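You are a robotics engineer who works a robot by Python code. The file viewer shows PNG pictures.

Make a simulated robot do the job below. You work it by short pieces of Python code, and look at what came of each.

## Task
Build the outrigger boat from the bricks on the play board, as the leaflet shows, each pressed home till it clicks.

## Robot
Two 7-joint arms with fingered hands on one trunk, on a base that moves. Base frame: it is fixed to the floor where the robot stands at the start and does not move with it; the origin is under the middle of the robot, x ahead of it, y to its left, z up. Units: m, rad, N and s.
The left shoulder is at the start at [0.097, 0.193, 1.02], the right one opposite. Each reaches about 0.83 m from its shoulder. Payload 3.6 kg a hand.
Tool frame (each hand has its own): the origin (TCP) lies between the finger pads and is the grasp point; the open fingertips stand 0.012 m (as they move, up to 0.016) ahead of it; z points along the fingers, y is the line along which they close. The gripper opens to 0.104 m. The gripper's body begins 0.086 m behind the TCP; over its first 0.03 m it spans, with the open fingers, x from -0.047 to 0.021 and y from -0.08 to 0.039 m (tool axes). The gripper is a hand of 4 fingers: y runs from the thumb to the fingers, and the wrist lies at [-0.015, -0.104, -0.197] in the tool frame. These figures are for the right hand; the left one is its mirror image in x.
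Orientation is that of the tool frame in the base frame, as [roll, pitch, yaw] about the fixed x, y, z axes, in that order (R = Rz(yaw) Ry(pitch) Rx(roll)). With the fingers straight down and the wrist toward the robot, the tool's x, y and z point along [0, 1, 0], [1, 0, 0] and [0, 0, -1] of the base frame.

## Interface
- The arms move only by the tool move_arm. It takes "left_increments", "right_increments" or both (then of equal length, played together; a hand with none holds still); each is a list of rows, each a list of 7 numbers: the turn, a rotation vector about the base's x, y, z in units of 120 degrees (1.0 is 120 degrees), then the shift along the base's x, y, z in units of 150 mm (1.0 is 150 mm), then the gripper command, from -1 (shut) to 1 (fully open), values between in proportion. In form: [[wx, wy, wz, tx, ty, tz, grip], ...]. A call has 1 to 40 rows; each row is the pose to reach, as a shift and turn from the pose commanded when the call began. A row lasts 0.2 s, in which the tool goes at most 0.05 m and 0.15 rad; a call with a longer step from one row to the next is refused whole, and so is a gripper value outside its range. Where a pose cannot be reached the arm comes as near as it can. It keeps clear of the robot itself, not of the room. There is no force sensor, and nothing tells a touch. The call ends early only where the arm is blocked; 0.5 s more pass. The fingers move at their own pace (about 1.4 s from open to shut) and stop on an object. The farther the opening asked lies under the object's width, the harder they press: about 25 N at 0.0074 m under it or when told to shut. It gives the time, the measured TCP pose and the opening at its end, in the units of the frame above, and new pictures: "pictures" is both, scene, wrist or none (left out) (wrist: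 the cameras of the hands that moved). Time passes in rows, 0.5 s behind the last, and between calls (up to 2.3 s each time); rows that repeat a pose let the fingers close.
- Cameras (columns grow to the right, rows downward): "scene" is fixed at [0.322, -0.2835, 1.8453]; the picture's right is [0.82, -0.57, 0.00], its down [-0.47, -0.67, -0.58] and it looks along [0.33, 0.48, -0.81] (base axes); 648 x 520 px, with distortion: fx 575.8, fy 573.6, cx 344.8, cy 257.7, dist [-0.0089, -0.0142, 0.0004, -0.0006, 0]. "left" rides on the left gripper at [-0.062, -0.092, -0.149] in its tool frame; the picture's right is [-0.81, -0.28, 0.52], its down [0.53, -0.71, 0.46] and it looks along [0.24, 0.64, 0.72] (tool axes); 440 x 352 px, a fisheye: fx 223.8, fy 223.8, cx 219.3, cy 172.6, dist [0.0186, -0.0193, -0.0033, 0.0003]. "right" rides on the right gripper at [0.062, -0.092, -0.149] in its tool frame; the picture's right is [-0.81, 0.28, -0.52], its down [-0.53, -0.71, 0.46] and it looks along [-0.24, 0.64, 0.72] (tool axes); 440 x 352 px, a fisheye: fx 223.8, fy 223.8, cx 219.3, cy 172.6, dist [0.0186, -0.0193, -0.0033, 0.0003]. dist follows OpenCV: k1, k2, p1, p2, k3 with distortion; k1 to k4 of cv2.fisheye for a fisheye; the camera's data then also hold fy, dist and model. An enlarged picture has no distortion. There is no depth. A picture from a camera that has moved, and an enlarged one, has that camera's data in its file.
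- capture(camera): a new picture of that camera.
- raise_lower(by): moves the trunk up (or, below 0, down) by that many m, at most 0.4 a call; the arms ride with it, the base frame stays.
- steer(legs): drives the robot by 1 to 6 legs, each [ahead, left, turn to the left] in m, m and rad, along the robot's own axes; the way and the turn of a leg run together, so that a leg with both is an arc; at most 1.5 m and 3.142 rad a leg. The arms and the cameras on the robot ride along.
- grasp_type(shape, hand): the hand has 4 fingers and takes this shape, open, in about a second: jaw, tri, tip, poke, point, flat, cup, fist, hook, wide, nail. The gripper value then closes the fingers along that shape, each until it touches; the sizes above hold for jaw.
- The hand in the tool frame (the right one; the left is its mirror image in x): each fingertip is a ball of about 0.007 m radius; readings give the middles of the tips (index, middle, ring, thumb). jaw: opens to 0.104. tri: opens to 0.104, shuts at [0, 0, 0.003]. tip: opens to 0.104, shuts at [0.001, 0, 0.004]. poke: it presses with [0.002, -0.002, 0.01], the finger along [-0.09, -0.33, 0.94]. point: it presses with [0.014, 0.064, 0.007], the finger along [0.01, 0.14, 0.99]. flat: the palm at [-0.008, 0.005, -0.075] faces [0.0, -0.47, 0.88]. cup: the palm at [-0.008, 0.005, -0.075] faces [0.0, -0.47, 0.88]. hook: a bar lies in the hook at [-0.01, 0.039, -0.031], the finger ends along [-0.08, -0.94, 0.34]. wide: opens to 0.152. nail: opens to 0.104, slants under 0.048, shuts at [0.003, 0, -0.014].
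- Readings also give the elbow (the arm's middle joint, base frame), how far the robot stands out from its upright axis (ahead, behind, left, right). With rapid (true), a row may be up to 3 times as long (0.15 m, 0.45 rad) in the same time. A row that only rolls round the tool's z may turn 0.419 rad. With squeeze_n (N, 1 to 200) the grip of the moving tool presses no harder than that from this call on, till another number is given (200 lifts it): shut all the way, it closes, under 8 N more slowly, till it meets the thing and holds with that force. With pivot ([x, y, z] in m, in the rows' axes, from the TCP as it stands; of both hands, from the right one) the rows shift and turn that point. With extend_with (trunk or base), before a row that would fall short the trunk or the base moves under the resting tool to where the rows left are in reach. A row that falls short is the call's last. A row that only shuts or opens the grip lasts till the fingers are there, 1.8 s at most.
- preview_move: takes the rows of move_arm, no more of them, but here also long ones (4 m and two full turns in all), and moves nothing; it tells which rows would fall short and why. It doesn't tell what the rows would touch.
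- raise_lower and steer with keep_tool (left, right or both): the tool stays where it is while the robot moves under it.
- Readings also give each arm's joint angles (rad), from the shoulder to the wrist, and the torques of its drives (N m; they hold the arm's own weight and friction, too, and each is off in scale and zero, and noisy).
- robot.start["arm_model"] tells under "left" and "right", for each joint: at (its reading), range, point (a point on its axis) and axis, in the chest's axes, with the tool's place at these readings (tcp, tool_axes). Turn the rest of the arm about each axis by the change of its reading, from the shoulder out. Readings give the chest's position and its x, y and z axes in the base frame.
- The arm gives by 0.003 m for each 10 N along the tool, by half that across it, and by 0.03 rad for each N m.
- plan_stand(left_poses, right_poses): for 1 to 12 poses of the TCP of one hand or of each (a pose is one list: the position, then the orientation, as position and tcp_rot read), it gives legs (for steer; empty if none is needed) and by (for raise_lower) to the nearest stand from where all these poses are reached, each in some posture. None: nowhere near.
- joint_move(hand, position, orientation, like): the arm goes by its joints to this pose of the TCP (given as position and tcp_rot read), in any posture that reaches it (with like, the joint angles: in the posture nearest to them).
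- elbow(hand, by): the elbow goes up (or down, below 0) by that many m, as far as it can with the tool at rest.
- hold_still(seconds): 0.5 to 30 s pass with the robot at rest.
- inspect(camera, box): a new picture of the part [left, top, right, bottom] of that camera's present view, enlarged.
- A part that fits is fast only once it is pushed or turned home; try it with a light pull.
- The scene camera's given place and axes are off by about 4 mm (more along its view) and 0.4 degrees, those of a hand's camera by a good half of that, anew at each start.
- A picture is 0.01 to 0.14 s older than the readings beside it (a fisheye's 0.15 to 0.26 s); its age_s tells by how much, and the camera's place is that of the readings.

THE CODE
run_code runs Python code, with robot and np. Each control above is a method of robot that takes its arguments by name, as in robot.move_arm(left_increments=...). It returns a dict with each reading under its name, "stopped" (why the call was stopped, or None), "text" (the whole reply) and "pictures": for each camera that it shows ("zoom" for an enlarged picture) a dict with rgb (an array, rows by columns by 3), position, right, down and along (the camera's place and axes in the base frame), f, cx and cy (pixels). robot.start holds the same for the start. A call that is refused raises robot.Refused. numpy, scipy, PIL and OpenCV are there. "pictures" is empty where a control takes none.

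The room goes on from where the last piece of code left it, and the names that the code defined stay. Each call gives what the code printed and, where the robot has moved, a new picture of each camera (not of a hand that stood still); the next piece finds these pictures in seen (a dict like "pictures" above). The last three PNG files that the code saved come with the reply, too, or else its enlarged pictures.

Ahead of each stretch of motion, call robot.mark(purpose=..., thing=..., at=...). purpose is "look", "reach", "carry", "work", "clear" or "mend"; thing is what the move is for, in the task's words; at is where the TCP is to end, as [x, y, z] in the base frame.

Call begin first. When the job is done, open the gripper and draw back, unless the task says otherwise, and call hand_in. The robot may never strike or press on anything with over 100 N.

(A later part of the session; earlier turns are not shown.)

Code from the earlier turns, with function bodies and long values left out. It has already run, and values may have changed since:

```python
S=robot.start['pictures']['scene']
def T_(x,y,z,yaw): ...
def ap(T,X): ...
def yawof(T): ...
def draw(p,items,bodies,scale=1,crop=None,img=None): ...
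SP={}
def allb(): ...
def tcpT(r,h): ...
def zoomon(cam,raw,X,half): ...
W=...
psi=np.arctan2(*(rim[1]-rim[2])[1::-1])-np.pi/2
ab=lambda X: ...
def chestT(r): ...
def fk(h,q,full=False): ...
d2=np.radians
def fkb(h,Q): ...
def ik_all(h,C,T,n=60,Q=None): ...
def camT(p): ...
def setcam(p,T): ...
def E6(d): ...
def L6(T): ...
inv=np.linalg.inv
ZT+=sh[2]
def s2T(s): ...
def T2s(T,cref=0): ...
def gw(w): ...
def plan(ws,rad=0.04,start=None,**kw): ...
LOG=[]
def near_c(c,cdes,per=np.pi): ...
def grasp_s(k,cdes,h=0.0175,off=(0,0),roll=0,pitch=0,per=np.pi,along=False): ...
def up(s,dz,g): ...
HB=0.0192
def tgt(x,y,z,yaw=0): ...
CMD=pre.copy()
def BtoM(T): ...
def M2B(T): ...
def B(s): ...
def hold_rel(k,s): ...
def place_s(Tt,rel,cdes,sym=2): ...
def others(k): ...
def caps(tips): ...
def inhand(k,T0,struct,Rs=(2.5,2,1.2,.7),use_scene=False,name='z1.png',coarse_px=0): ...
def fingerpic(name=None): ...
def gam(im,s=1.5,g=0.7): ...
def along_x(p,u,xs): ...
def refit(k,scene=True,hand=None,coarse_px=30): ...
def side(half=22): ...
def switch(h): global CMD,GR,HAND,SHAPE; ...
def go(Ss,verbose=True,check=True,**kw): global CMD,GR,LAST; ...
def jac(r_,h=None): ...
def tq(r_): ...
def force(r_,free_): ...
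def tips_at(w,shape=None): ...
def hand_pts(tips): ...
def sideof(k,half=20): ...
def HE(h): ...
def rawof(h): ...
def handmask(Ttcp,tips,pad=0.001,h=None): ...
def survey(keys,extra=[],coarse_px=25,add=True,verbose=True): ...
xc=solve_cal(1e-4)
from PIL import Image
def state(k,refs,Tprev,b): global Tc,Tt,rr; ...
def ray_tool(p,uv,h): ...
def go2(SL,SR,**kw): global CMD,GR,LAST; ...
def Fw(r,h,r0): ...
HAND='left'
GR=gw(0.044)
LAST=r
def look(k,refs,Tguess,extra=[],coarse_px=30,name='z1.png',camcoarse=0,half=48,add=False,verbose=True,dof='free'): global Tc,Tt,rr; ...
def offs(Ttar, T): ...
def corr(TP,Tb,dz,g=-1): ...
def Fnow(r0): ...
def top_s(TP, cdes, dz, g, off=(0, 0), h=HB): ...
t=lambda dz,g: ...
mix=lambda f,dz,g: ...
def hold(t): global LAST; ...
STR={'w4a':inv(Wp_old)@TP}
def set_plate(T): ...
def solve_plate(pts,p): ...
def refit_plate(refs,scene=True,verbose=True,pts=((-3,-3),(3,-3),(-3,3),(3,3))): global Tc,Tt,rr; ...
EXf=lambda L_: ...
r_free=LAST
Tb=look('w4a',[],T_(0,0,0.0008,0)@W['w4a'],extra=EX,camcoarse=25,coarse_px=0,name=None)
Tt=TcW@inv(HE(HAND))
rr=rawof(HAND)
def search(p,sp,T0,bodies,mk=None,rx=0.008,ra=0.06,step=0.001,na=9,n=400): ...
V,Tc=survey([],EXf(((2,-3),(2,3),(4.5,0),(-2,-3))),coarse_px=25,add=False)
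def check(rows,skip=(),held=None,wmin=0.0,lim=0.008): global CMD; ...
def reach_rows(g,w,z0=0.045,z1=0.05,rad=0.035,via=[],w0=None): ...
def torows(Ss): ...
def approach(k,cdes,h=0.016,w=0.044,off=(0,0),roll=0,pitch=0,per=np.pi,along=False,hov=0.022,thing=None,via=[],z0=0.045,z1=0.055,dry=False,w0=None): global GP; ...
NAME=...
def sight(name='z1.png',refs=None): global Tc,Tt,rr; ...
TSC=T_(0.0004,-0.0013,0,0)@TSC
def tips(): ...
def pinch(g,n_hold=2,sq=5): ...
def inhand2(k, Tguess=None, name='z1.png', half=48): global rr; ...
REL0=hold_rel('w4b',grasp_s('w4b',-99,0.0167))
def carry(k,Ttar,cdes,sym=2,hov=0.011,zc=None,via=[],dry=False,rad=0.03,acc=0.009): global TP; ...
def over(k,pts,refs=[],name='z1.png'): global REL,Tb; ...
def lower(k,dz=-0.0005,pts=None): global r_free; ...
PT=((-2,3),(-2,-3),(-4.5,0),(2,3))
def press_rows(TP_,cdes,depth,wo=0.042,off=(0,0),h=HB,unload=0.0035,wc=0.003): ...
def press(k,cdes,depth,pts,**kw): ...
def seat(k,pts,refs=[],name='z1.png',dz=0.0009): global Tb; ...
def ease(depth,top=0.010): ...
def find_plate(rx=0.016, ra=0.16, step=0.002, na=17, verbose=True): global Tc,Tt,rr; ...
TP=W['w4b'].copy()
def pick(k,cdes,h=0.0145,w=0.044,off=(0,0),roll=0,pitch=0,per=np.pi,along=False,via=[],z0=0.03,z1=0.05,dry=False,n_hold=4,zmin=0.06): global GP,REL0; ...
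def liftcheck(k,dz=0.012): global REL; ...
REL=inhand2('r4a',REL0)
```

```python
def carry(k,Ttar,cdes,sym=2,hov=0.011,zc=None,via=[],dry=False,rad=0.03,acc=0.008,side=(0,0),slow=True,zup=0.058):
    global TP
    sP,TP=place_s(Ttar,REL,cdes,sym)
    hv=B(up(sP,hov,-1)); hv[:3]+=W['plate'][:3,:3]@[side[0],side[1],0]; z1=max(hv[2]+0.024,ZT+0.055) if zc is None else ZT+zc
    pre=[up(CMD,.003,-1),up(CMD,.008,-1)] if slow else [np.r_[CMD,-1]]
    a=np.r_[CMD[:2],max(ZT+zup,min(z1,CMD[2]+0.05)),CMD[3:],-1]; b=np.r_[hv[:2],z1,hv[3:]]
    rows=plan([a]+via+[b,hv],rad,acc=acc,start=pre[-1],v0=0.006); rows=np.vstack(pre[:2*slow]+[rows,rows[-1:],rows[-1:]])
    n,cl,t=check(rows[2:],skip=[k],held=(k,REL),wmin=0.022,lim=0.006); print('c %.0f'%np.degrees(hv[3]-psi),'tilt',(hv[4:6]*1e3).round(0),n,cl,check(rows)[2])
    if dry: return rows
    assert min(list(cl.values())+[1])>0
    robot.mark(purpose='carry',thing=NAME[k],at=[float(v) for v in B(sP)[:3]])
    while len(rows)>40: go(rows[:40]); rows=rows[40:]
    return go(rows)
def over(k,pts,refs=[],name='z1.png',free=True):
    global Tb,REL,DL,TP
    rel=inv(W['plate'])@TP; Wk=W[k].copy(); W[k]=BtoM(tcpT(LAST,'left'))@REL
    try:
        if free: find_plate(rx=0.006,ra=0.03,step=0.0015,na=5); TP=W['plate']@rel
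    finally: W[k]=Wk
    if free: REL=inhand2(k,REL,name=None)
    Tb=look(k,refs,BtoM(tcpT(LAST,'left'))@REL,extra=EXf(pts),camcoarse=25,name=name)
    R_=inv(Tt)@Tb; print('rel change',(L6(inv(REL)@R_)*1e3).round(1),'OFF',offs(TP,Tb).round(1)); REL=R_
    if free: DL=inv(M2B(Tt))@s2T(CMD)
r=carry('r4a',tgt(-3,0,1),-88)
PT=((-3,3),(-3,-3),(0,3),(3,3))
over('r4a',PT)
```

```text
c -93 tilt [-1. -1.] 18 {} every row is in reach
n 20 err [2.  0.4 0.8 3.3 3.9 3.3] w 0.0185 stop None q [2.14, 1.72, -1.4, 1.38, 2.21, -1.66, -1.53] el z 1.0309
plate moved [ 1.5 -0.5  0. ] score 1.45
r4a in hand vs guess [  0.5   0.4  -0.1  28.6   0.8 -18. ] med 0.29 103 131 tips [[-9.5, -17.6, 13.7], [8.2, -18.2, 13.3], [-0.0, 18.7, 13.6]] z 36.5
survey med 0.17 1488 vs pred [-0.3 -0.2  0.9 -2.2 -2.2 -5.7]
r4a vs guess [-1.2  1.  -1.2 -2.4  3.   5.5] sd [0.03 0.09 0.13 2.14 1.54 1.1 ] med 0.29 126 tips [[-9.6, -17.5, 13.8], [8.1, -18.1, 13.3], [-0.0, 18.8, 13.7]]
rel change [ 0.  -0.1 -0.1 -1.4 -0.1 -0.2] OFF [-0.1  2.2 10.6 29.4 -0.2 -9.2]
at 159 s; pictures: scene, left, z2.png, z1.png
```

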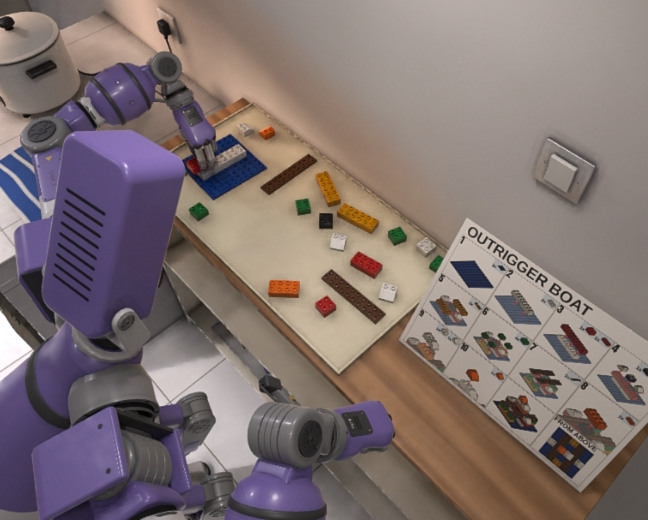

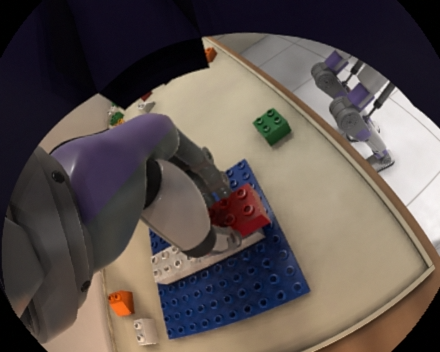

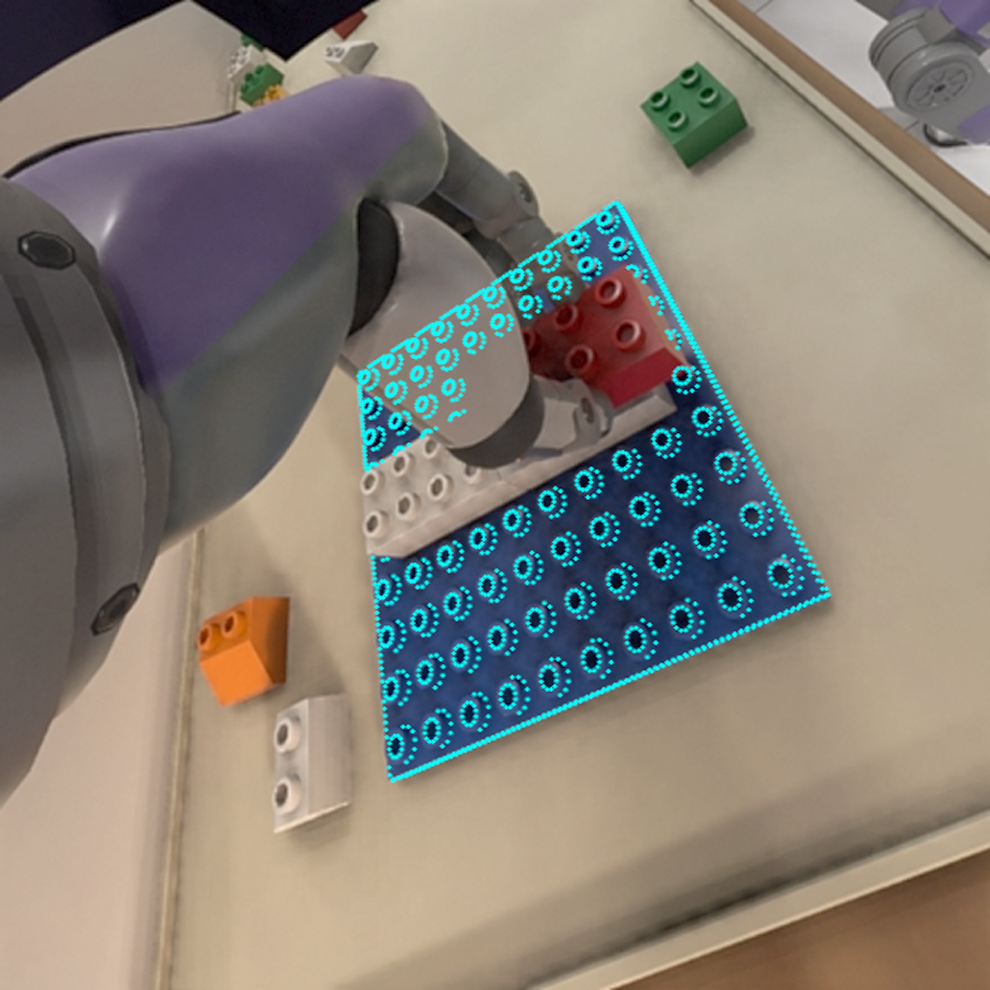

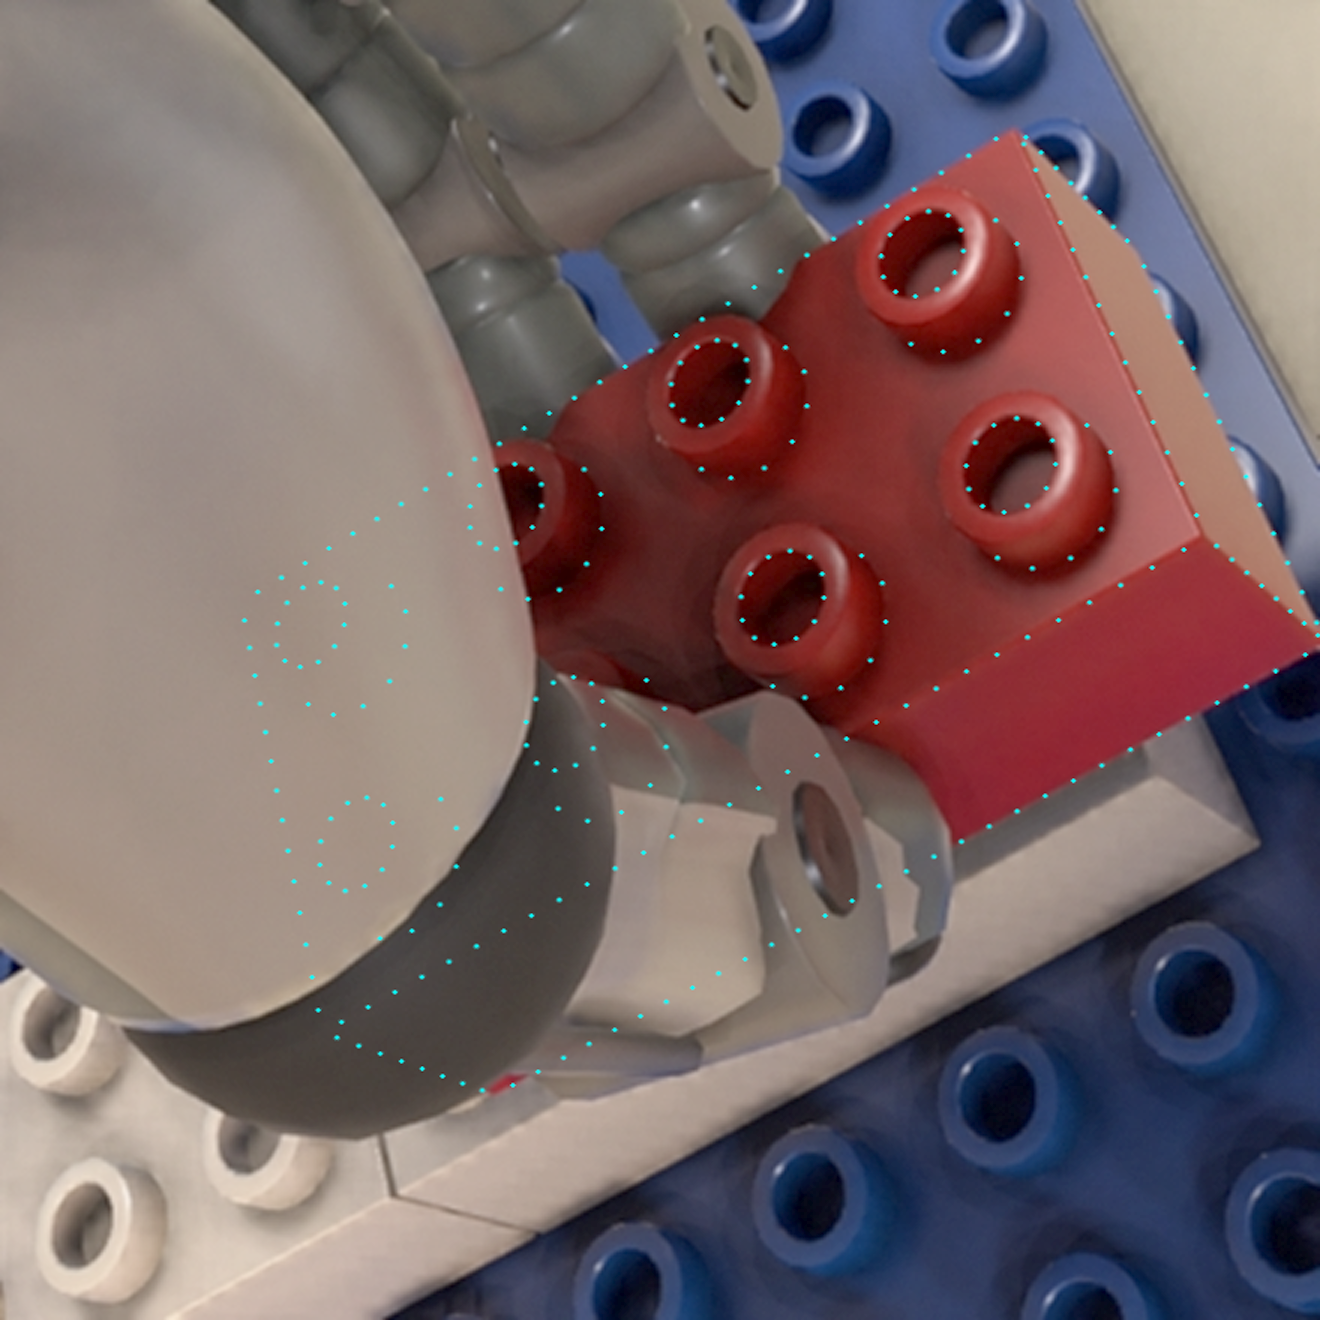

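```python
def lower(k,dz=0.0003,pts=None):
    global r_free
    r_free=LAST; s=corr(TP,Tb,dz); h=CMD[2]-s[2]
    robot.mark(purpose='carry',thing=NAME[k],at=[float(v) for v in s[:3]])
    zs=[z for z in(0.022,0.015,0.0095,0.0065,0.004,0.002) if z<h-0.0005]
    r=go([up(s,z,-1) for z in zs]+[s,s,s]); print('F',Fnow(r_free),tips())
    if pts: over(k,pts,free=False)
lower('r4a',pts=PT)
```

```text
n 7 err [ 0.5  0.1  2.3 -2.8 -0.2  1.5] w 0.0185 stop None q [2.13, 1.72, -1.43, 1.37, 2.25, -1.64, -1.57] el z 1.0309
F [0.6 0.5 4.8] [[-8.6, 13.2, 3.8], [9.1, 13.8, 4.3], [1.0, -23.1, 2.9]]
survey med 0.18 1464 vs pred [ 1.   0.6  0.4 -2.8 -5.9 -6.7]
r4a vs guess [  0.3   1.5   0.7   2.7 -19.1  12.9] sd [0.03 0.09 0.13 2.16 1.44 1.08] med 0.24 132 tips [[-9.5, -18.0, 12.7], [8.1, -18.7, 11.9], [0.2, 18.2, 12.3]]
rel change [  0.1   0.6   1.3   4.5 -19.1   6.9] OFF [ -0.1   0.1   3.5   1.8 -18.2   1.1]
at 161 s; pictures: scene, left, z1.png
```

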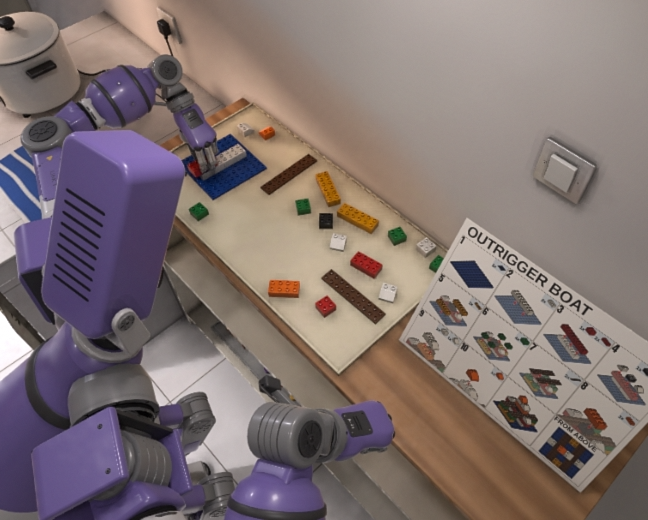

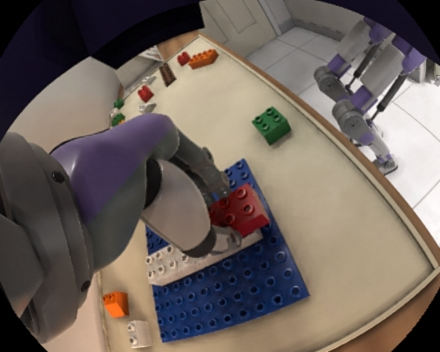

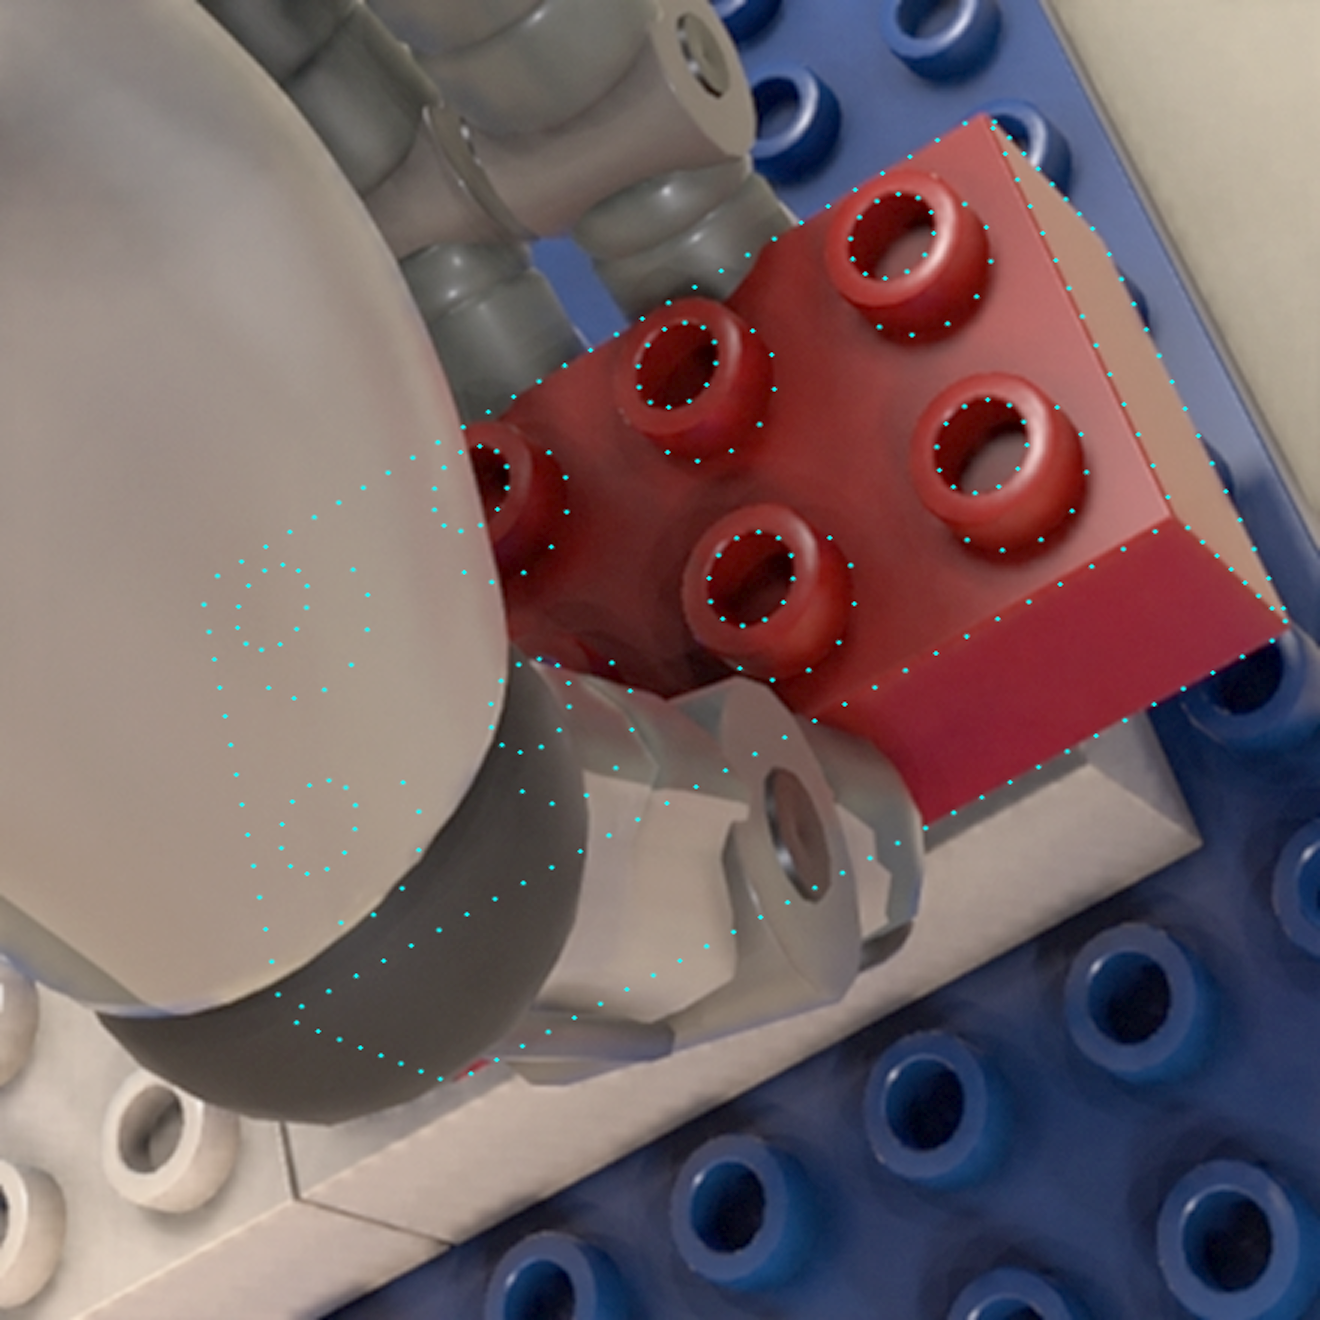

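```python
def B2(s):
    o=np.array(s,float).copy(); o[:6]=T2s(M2B(s2T(s))@DL,s[3]); return o
def top_s(TP_,cdes,dz,g,off=(0,0),h=HB,comp=(0,0),ty=-0.0015):
    c=near_c(yawof(TP_)+np.pi/2,psi+d2(cdes),np.pi/2); f=max(0,-dz-0.0043)/0.019
    X=TP_[:3,3]+W['plate'][:3,:3]@[off[0]+comp[0]*f,off[1]+comp[1]*f,h+0.0043+0.007+0.0033+dz]+ty*np.array([np.cos(c),np.sin(c),0])
    return B2(np.r_[X,c,0,0,g])
def press_rows(TP_,cdes,depth,wo=0.042,unload=0.002,wc=0.003,**kw):
    global PT_
    gc=gw(wc); t=PT_=lambda dz,g:top_s(TP_,cdes,dz,g,**kw); top=t(0.003,gw(wo))
    c0=up(CMD,unload,-1); c1=up(c0,0,gw(wo))
    mix=lambda f,u:np.r_[(c1+(top-c1)*f)[:2],(c1+(top-c1)*u)[2],(c1+(top-c1)*f)[3:6],gw(wo)]
    rows=[c0,c1,mix(0,.3),mix(.4,.75),top,up(top,0,gc)]
    z=-0.002
    while z>-depth+0.002: rows.append(t(z,gc)); z-=0.006
    return rows+[t(-depth,gc)]*4
def press(k,cdes,depth,pts,**kw):
    global DEP
    rows=press_rows(TP,cdes,depth,**kw); DEP=depth
    robot.mark(purpose='work',thing=NAME[k],at=[float(v) for v in rows[-1][:3]])
    t0=LAST['clock']; r=go(rows,squeeze_n=200); print('took %.1f'%(r['clock']-t0),'F',Fnow(r_free),tips())
    seat(k,pts)
def seat(k,pts,refs=[],name='z1.png',dz=0.0009):
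    global Tb,TP
    rel=inv(W['plate'])@TP; W[k]=TP.copy(); STR[k]=rel
    find_plate(rx=0.007,ra=0.06,step=0.00175,na=7); TP=W[k].copy()
    Tb=look(k,refs,T_(0,0,dz,0)@TP,extra=EXf(pts),camcoarse=25,coarse_px=0,name=name); print('OFF',offs(TP,Tb).round(1))
Wp_hover=W['plate'].copy()
press('r4a',-88,0.0205,PT,off=(0.008,0),comp=(-0.001,0.004))
```

```text
n 13 err [ 0.7 -3.7 18.6  2.2 12.8 -7.4] w 0.0084 stop None q [2.12, 1.68, -1.38, 1.31, 2.22, -1.68, -1.56] el z 1.0328
took 5.2 F [ 1.6 -0.8 36.6] [[-6.6, 8.2, 4.4], [9.4, 12.2, 3.4], [1.3, -12.0, 2.3]]
plate moved [ -1.8   3.  -20. ] score 1.53
survey med 0.19 1515 vs pred [-0.  -0.1 -0.5  0.6 -0.2  0.1]
r4a vs guess [-0.1 -0.1 -1.   1.9 -1.6 -0.3] sd [0.03 0.09 0.17 1.73 1.79 0.98] med 0.28 142 tips [[1.2, -9.4, 27.3], [17.3, -13.3, 28.5], [8.9, 10.9, 29.2]]
OFF [-0.1 -0.1 -0.1  1.9 -1.6 -0.3]
at 166 s; pictures: scene, left, z2.png, z1.png
```

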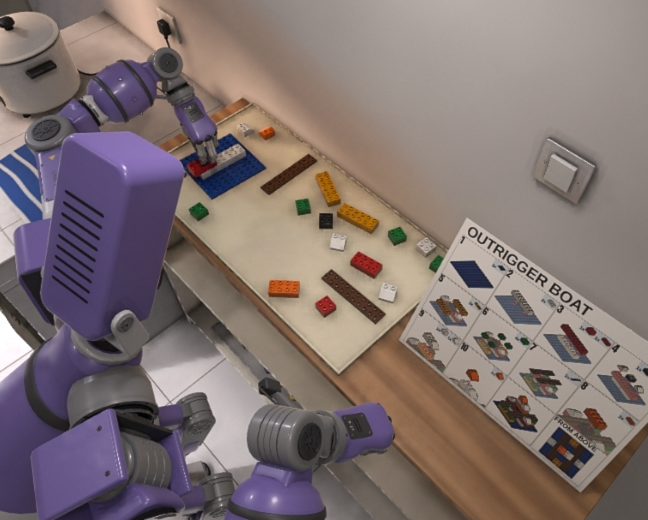

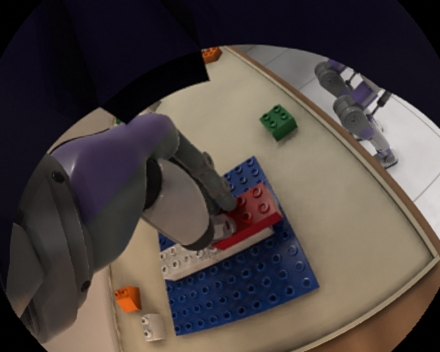

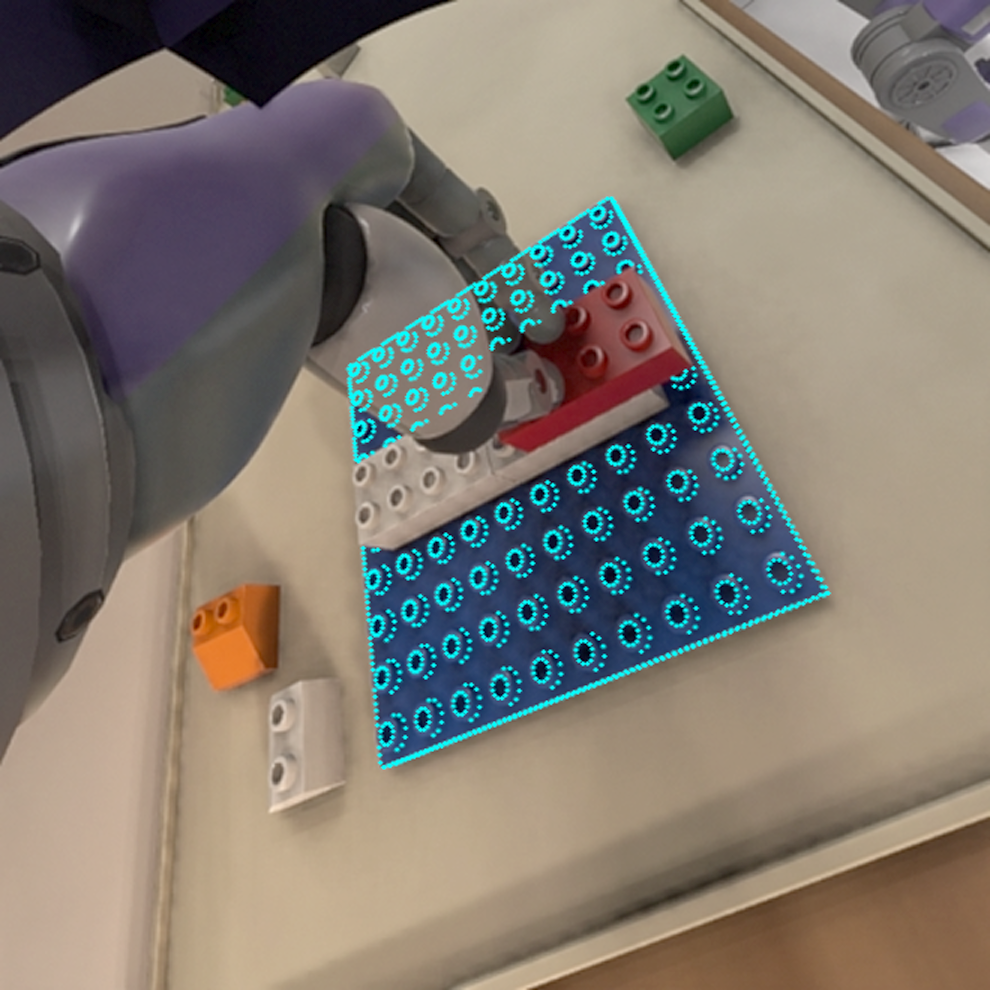

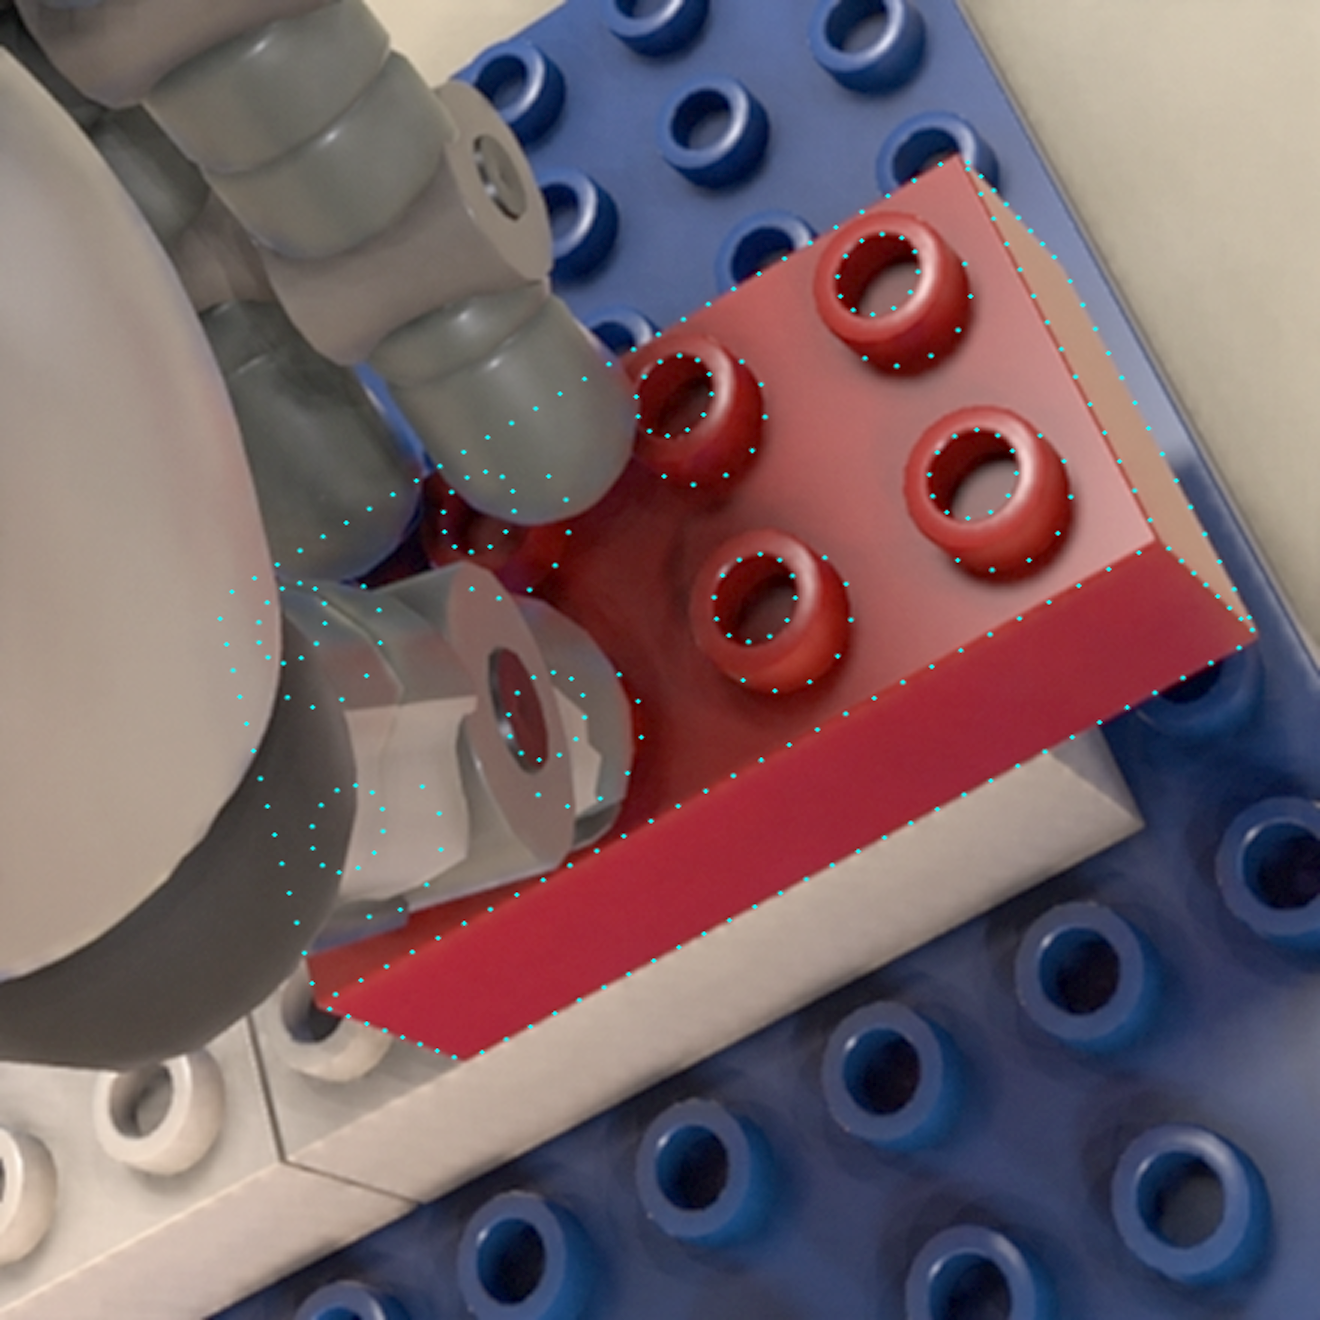

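```python
def ease(top=0.008):
    rows=[PT_(z,GR) for z in(-DEP*.8,-DEP*.55,-DEP*.3,-0.001,top*.7,top,top)]
    robot.mark(purpose='clear',thing=NAME[GP['k']],at=[float(v) for v in rows[-1][:3]])
    go(rows); find_plate(rx=0.012,ra=0.12,step=0.002,na=13); print('plate',ab(W['plate'][:3,3]),np.degrees(yawof(W['plate'])-psi).round(1))
ease()
r=pick('r2',-95)
REL=inhand2('r2',REL0)
```

```text
n 7 err [ 0.4  1.  -0.5 -0.8 -1.2 -2.4] w 0.0073 stop None q [2.13, 1.68, -1.34, 1.31, 2.2, -1.72, -1.52] el z 1.0295
plate moved [  2.5  -5.5 -90. ] score 1.52
plate [[0.7503 0.6108]] -8.6
c -95 16 {} every row is in reach
n 22 err [-0.9  0.1  1.3 -1.6 -2.2 -0.6] w 0.0178 stop None q [2.16, 0.86, -1.52, 1.97, 1.7, -0.96, -0.24] el z 1.0127
took 5.8 tips [[-9.6, 14.2, 3.7], [8.2, 16.0, 3.8], [0.0, -21.2, 3.0]]
r2 in hand vs guess [ 0.3  2.6  2.1  9.7 -2.4  1.9] med 0.13 72 75 tips [[-9.9, -16.7, 11.9], [7.9, -18.5, 11.8], [-0.2, 18.7, 12.2]] z 0.1
at 174 s; pictures: scene, left, z2.png, z1.png
```

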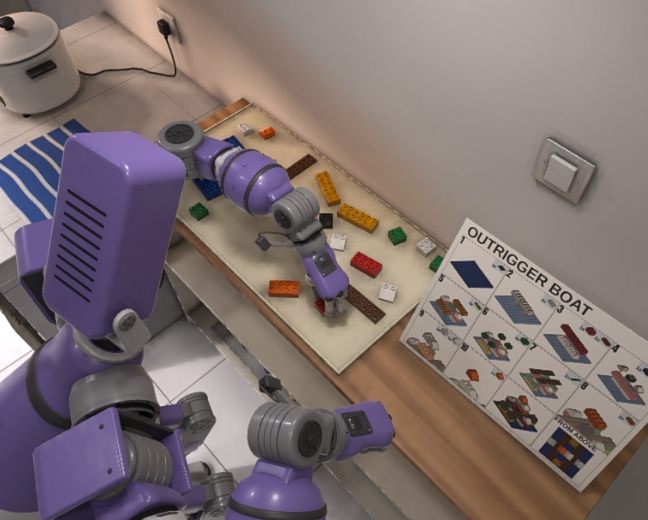

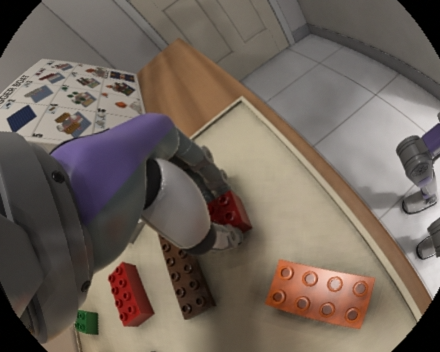

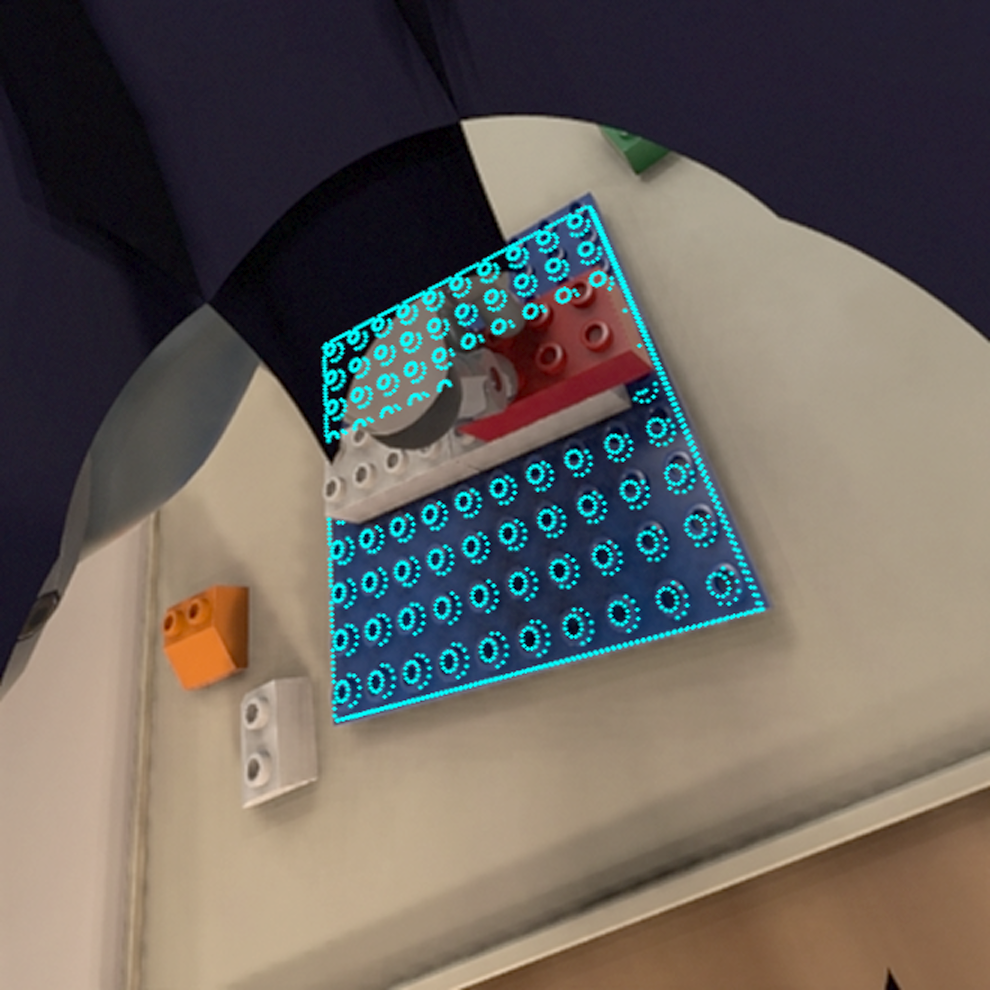

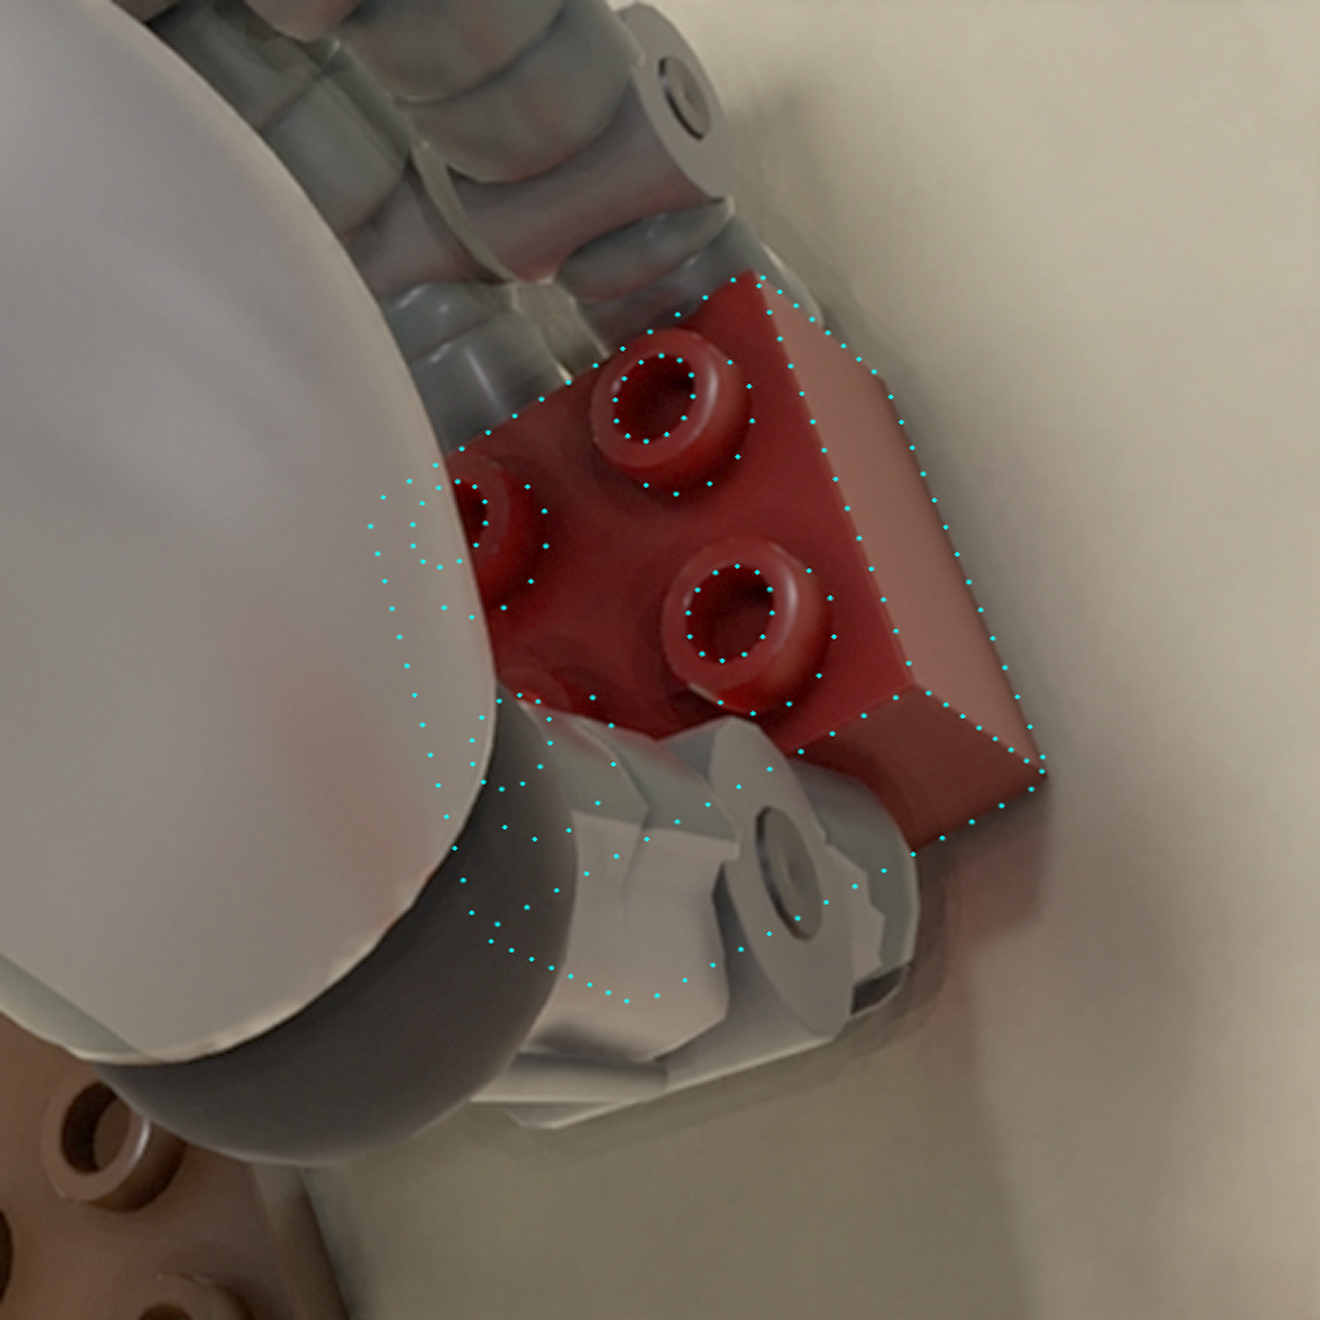

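```python
ps=setcam(zoomon('scene',S,W['plate'][:3,3],70),TSC)
Image.fromarray(gam(draw(ps,[(SP['plate'],W['plate'])],allb(),1))).save('z2.png')
rr_=rawof('right'); p=zoomon('right',rr_,W['plate'][:3,3],37); Image.fromarray(gam(p['rgb'])).save('z3.png')
for c,e,r,h in LOG[-4:]: print(r['clock'],(np.array(r['left_fingertips'])*1e3).round(1)[[0,1,3]].tolist(),r['left_width'],r['left_joint torques'])
```

```text
160.8 [[-8.6, 13.2, 3.8], [9.1, 13.8, 4.3], [1.0, -23.1, 2.9]] 0.0185 [3.31, 1.22, 4.88, 0.23, 0.29, -0.03, 0.03]
166.0 [[-6.6, 8.2, 4.4], [9.4, 12.2, 3.4], [1.3, -12.0, 2.3]] 0.0084 [-5.37, 1.19, -5.44, -0.12, -3.21, 0.01, -0.26]
167.9 [[-9.1, 8.9, 5.4], [8.8, 7.9, 0.2], [1.2, -8.7, 1.7]] 0.0073 [5.55, 0.68, 6.48, -0.13, 0.77, -0.05, 0.02]
173.7 [[-9.6, 14.2, 3.7], [8.2, 16.0, 3.8], [0.0, -21.2, 3.0]] 0.0178 [12.82, 0.84, 5.96, -0.1, 0.09, 0.08, 0.0]
at 174 s; pictures: z2.png, z3.png
```

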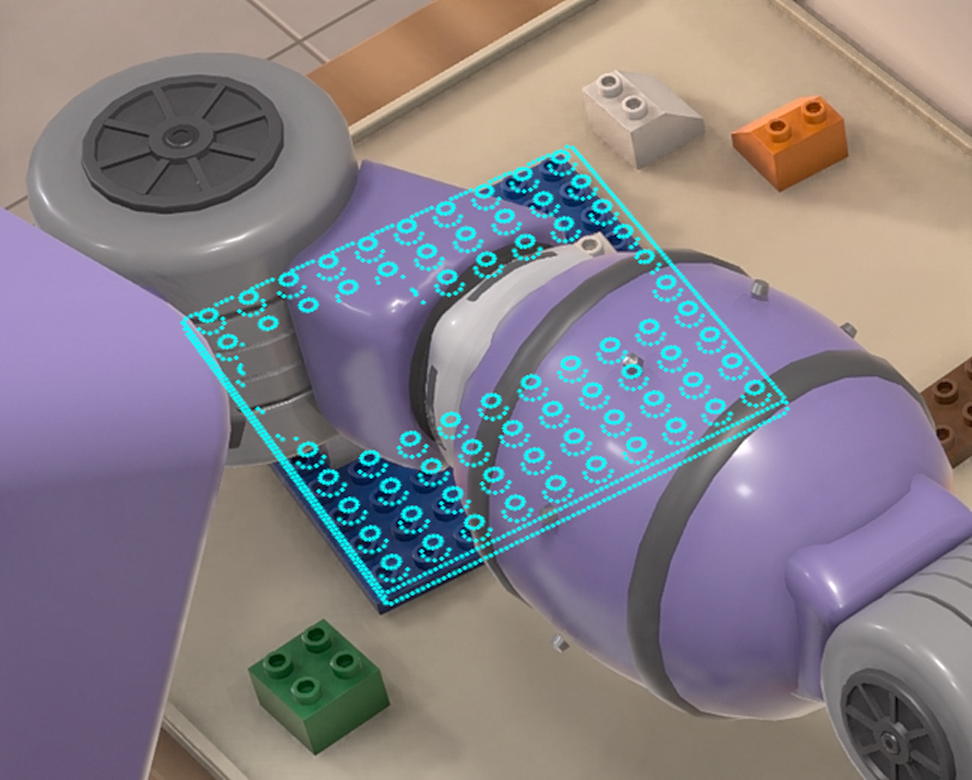

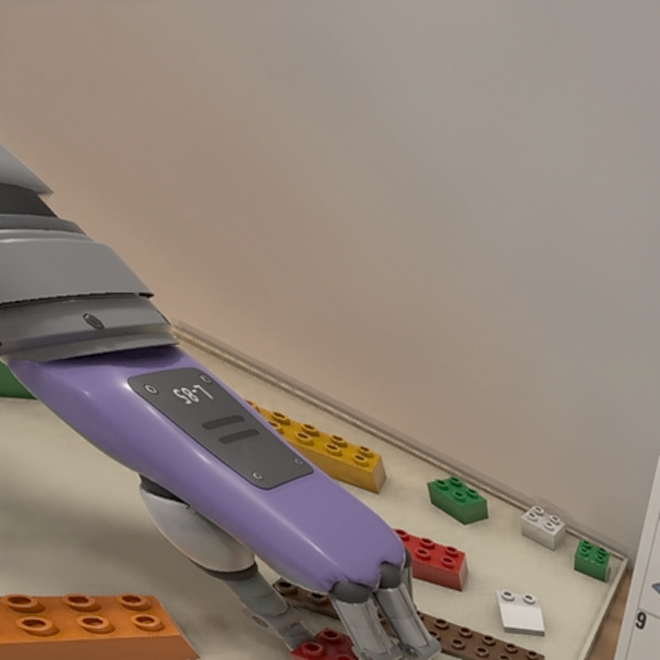

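```python
Pn,sc_,d_=search(ps,SP['plate'],W['plate'],allb(),None,rx=0.005,ra=0.03,na=7); print(sc_,d_)
def sd_pt(X,a,b):
    d=b-a; t=np.clip(((X-a)*d).sum(-1)/(d*d).sum(-1),0,1); return np.linalg.norm(X-a-t[...,None]*d,axis=-1)
def manifold(s,C=None,n=200):
    C=chestT(LAST) if C is None else C
    Q,err,mg,el=ik_all('left',C,s2T(s),n=n); ok=err<1e-3; Q,mg,el=Q[ok],mg[ok],el[ok]
    R,t,P,Ax=fkb('left',Q); wr=ap(C,P[:,5]); cam=ap(s2T(s),[-0.062,-0.092,-0.149])
    return Q,mg,el,sd_pt(cam,el,wr)
def camgap(r):
    C=chestT(r); T,P,_=fk('left',r['left_joint angles'],True); return sd_pt(ap(C@T,[-0.062,-0.092,-0.149]),ap(C,P[3]),ap(C,P[5]))
for c,e,r,h in LOG[-8:]: print(r['clock'],round(float(camgap(r)),4),r['left_elbow'])
print('shoulder',ap(chestT(LAST),fk('left',LAST['left_joint angles'],True)[1][1]))
for lev,x,c in((1,0,-97),(2,-4,-97),(4,0,-97),(5,1,-97),(2,4,83),(5,1,83),(2,0,-7)):
    s=np.r_[tgt(x,0,lev)[:3,3]+[0,0,.035],psi+d2(c),0,0]; Q,mg,el,cg=manifold(s)
    ok=(Q[:,5]<0)&(Q[:,0]>1.2)&(Q[:,2]<0)&(mg>0.05); o=np.where(ok)[0]; o=o[np.argsort(el[o,2])]
    print('level',lev,x,c)
    for i in o[np.linspace(0,len(o)-1,5).astype(int)] if len(o) else []: print('   el',el[i].round(3),'mg %.2f gap %.3f'%(mg[i],cg[i]),Q[i].round(2))
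```

```text
1.2843643347037035 [-0.005 -0.003  0.   ]
148.6 0.0471 [0.332, 0.7475, 1.0268]
150.1 0.0417 [0.3344, 0.7466, 1.0265]
155.2 0.0885 [0.1431, 0.7276, 1.0345]
159.3 0.0407 [0.322, 0.7507, 1.0309]
160.8 0.0433 [0.322, 0.7507, 1.0309]
166.0 0.041 [0.331, 0.7494, 1.0328]
167.9 0.0365 [0.335, 0.7456, 1.0295]
173.7 0.0909 [0.5396, 0.606, 1.0127]
shoulder [0.2750593  0.44200762 1.02154726]
level 1 0 -97
   el [0.398 0.728 0.99 ] mg 0.07 gap 0.029 [ 1.33  1.39 -0.27  1.09  1.92 -1.94 -1.55]
   el [0.396 0.73  0.997] mg 0.10 gap 0.031 [ 1.38  1.42 -0.37  1.09  1.97 -1.91 -1.56]
   el [0.393 0.732 1.007] mg 0.14 gap 0.033 [ 1.52  1.45 -0.58  1.09  2.03 -1.87 -1.58]
   el [0.39  0.734 1.02 ] mg 0.19 gap 0.037 [ 1.9   1.49 -1.05  1.09  2.11 -1.82 -1.61]
   el [0.389 0.734 1.024] mg 0.20 gap 0.038 [ 2.07  1.5  -1.24  1.09  2.13 -1.81 -1.62]
level 2 -4 -97
   el [0.324 0.752 1.023] mg 0.19 gap 0.031 [ 2.33  1.71 -1.46  1.37  2.17 -1.82 -1.53]
   el [0.322 0.752 1.032] mg 0.22 gap 0.034 [ 2.1   1.72 -1.27  1.37  2.21 -1.79 -1.55]
   el [0.32  0.751 1.048] mg 0.27 gap 0.038 [ 1.77  1.74 -1.02  1.37  2.27 -1.74 -1.59]
   el [0.318 0.75  1.062] mg 0.31 gap 0.042 [ 1.55  1.77 -0.87  1.37  2.33 -1.7  -1.63]
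   el [0.319 0.744 1.093] mg 0.39 gap 0.051 [ 1.21  1.86 -0.69  1.37  2.47 -1.62 -1.72]
level 4 0 -97
   el [0.402 0.728 1.037] mg 0.05 gap 0.026 [ 2.33  1.45 -1.31  1.03  2.07 -1.96 -1.54]
   el [0.402 0.728 1.037] mg 0.05 gap 0.026 [ 2.34  1.45 -1.33  1.03  2.07 -1.95 -1.54]
   el [0.4   0.729 1.042] mg 0.07 gap 0.027 [ 2.49  1.45 -1.51  1.03  2.1  -1.94 -1.55]
   el [0.4   0.729 1.043] mg 0.07 gap 0.027 [ 2.53  1.45 -1.56  1.03  2.11 -1.93 -1.55]
   el [0.397 0.729 1.051] mg 0.11 gap 0.030 [ 2.8   1.44 -1.9   1.03  2.17 -1.9  -1.57]
level 5 1 -97
level 2 4 83
   el [0.43  0.71  1.067] mg 0.11 gap 0.092 [ 2.78  1.31 -2.07  1.58  1.11 -1.89  1.93]
   el [0.43  0.71  1.067] mg 0.11 gap 0.092 [ 2.78  1.31 -2.07  1.58  1.11 -1.89  1.93]
   el [0.43  0.71  1.067] mg 0.11 gap 0.092 [ 2.78  1.31 -2.07  1.58  1.11 -1.89  1.93]
   el [0.43  0.71  1.067] mg 0.11 gap 0.092 [ 2.78  1.31 -2.07  1.58  1.11 -1.89  1.93]
   el [0.43  0.71  1.067] mg 0.11 gap 0.092 [ 2.78  1.31 -2.07  1.58  1.11 -1.89  1.93]
level 5 1 83
level 2 0 -7
   el [0.281 0.751 0.969] mg 0.10 gap 0.092 [ 2.87  1.91 -1.81  1.89  1.35 -1.36  0.21]
   el [0.268 0.755 1.005] mg 0.51 gap 0.092 [ 2.46  1.9  -1.53  1.89  1.44 -1.22  0.23]
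   el [0.257 0.752 1.065] mg 0.62 gap 0.092 [ 1.86  1.95 -1.14  1.89  1.58 -1.    0.25]
   el [0.256 0.746 1.097] mg 0.56 gap 0.092 [ 1.6   2.01 -1.    1.89  1.66 -0.87  0.24]
   el [0.261 0.731 1.142] mg 0.46 gap 0.092 [ 1.32  2.1  -0.88  1.89  1.8  -0.7   0.2 ]
at 174 s; pictures: none, as the robot has not moved
```

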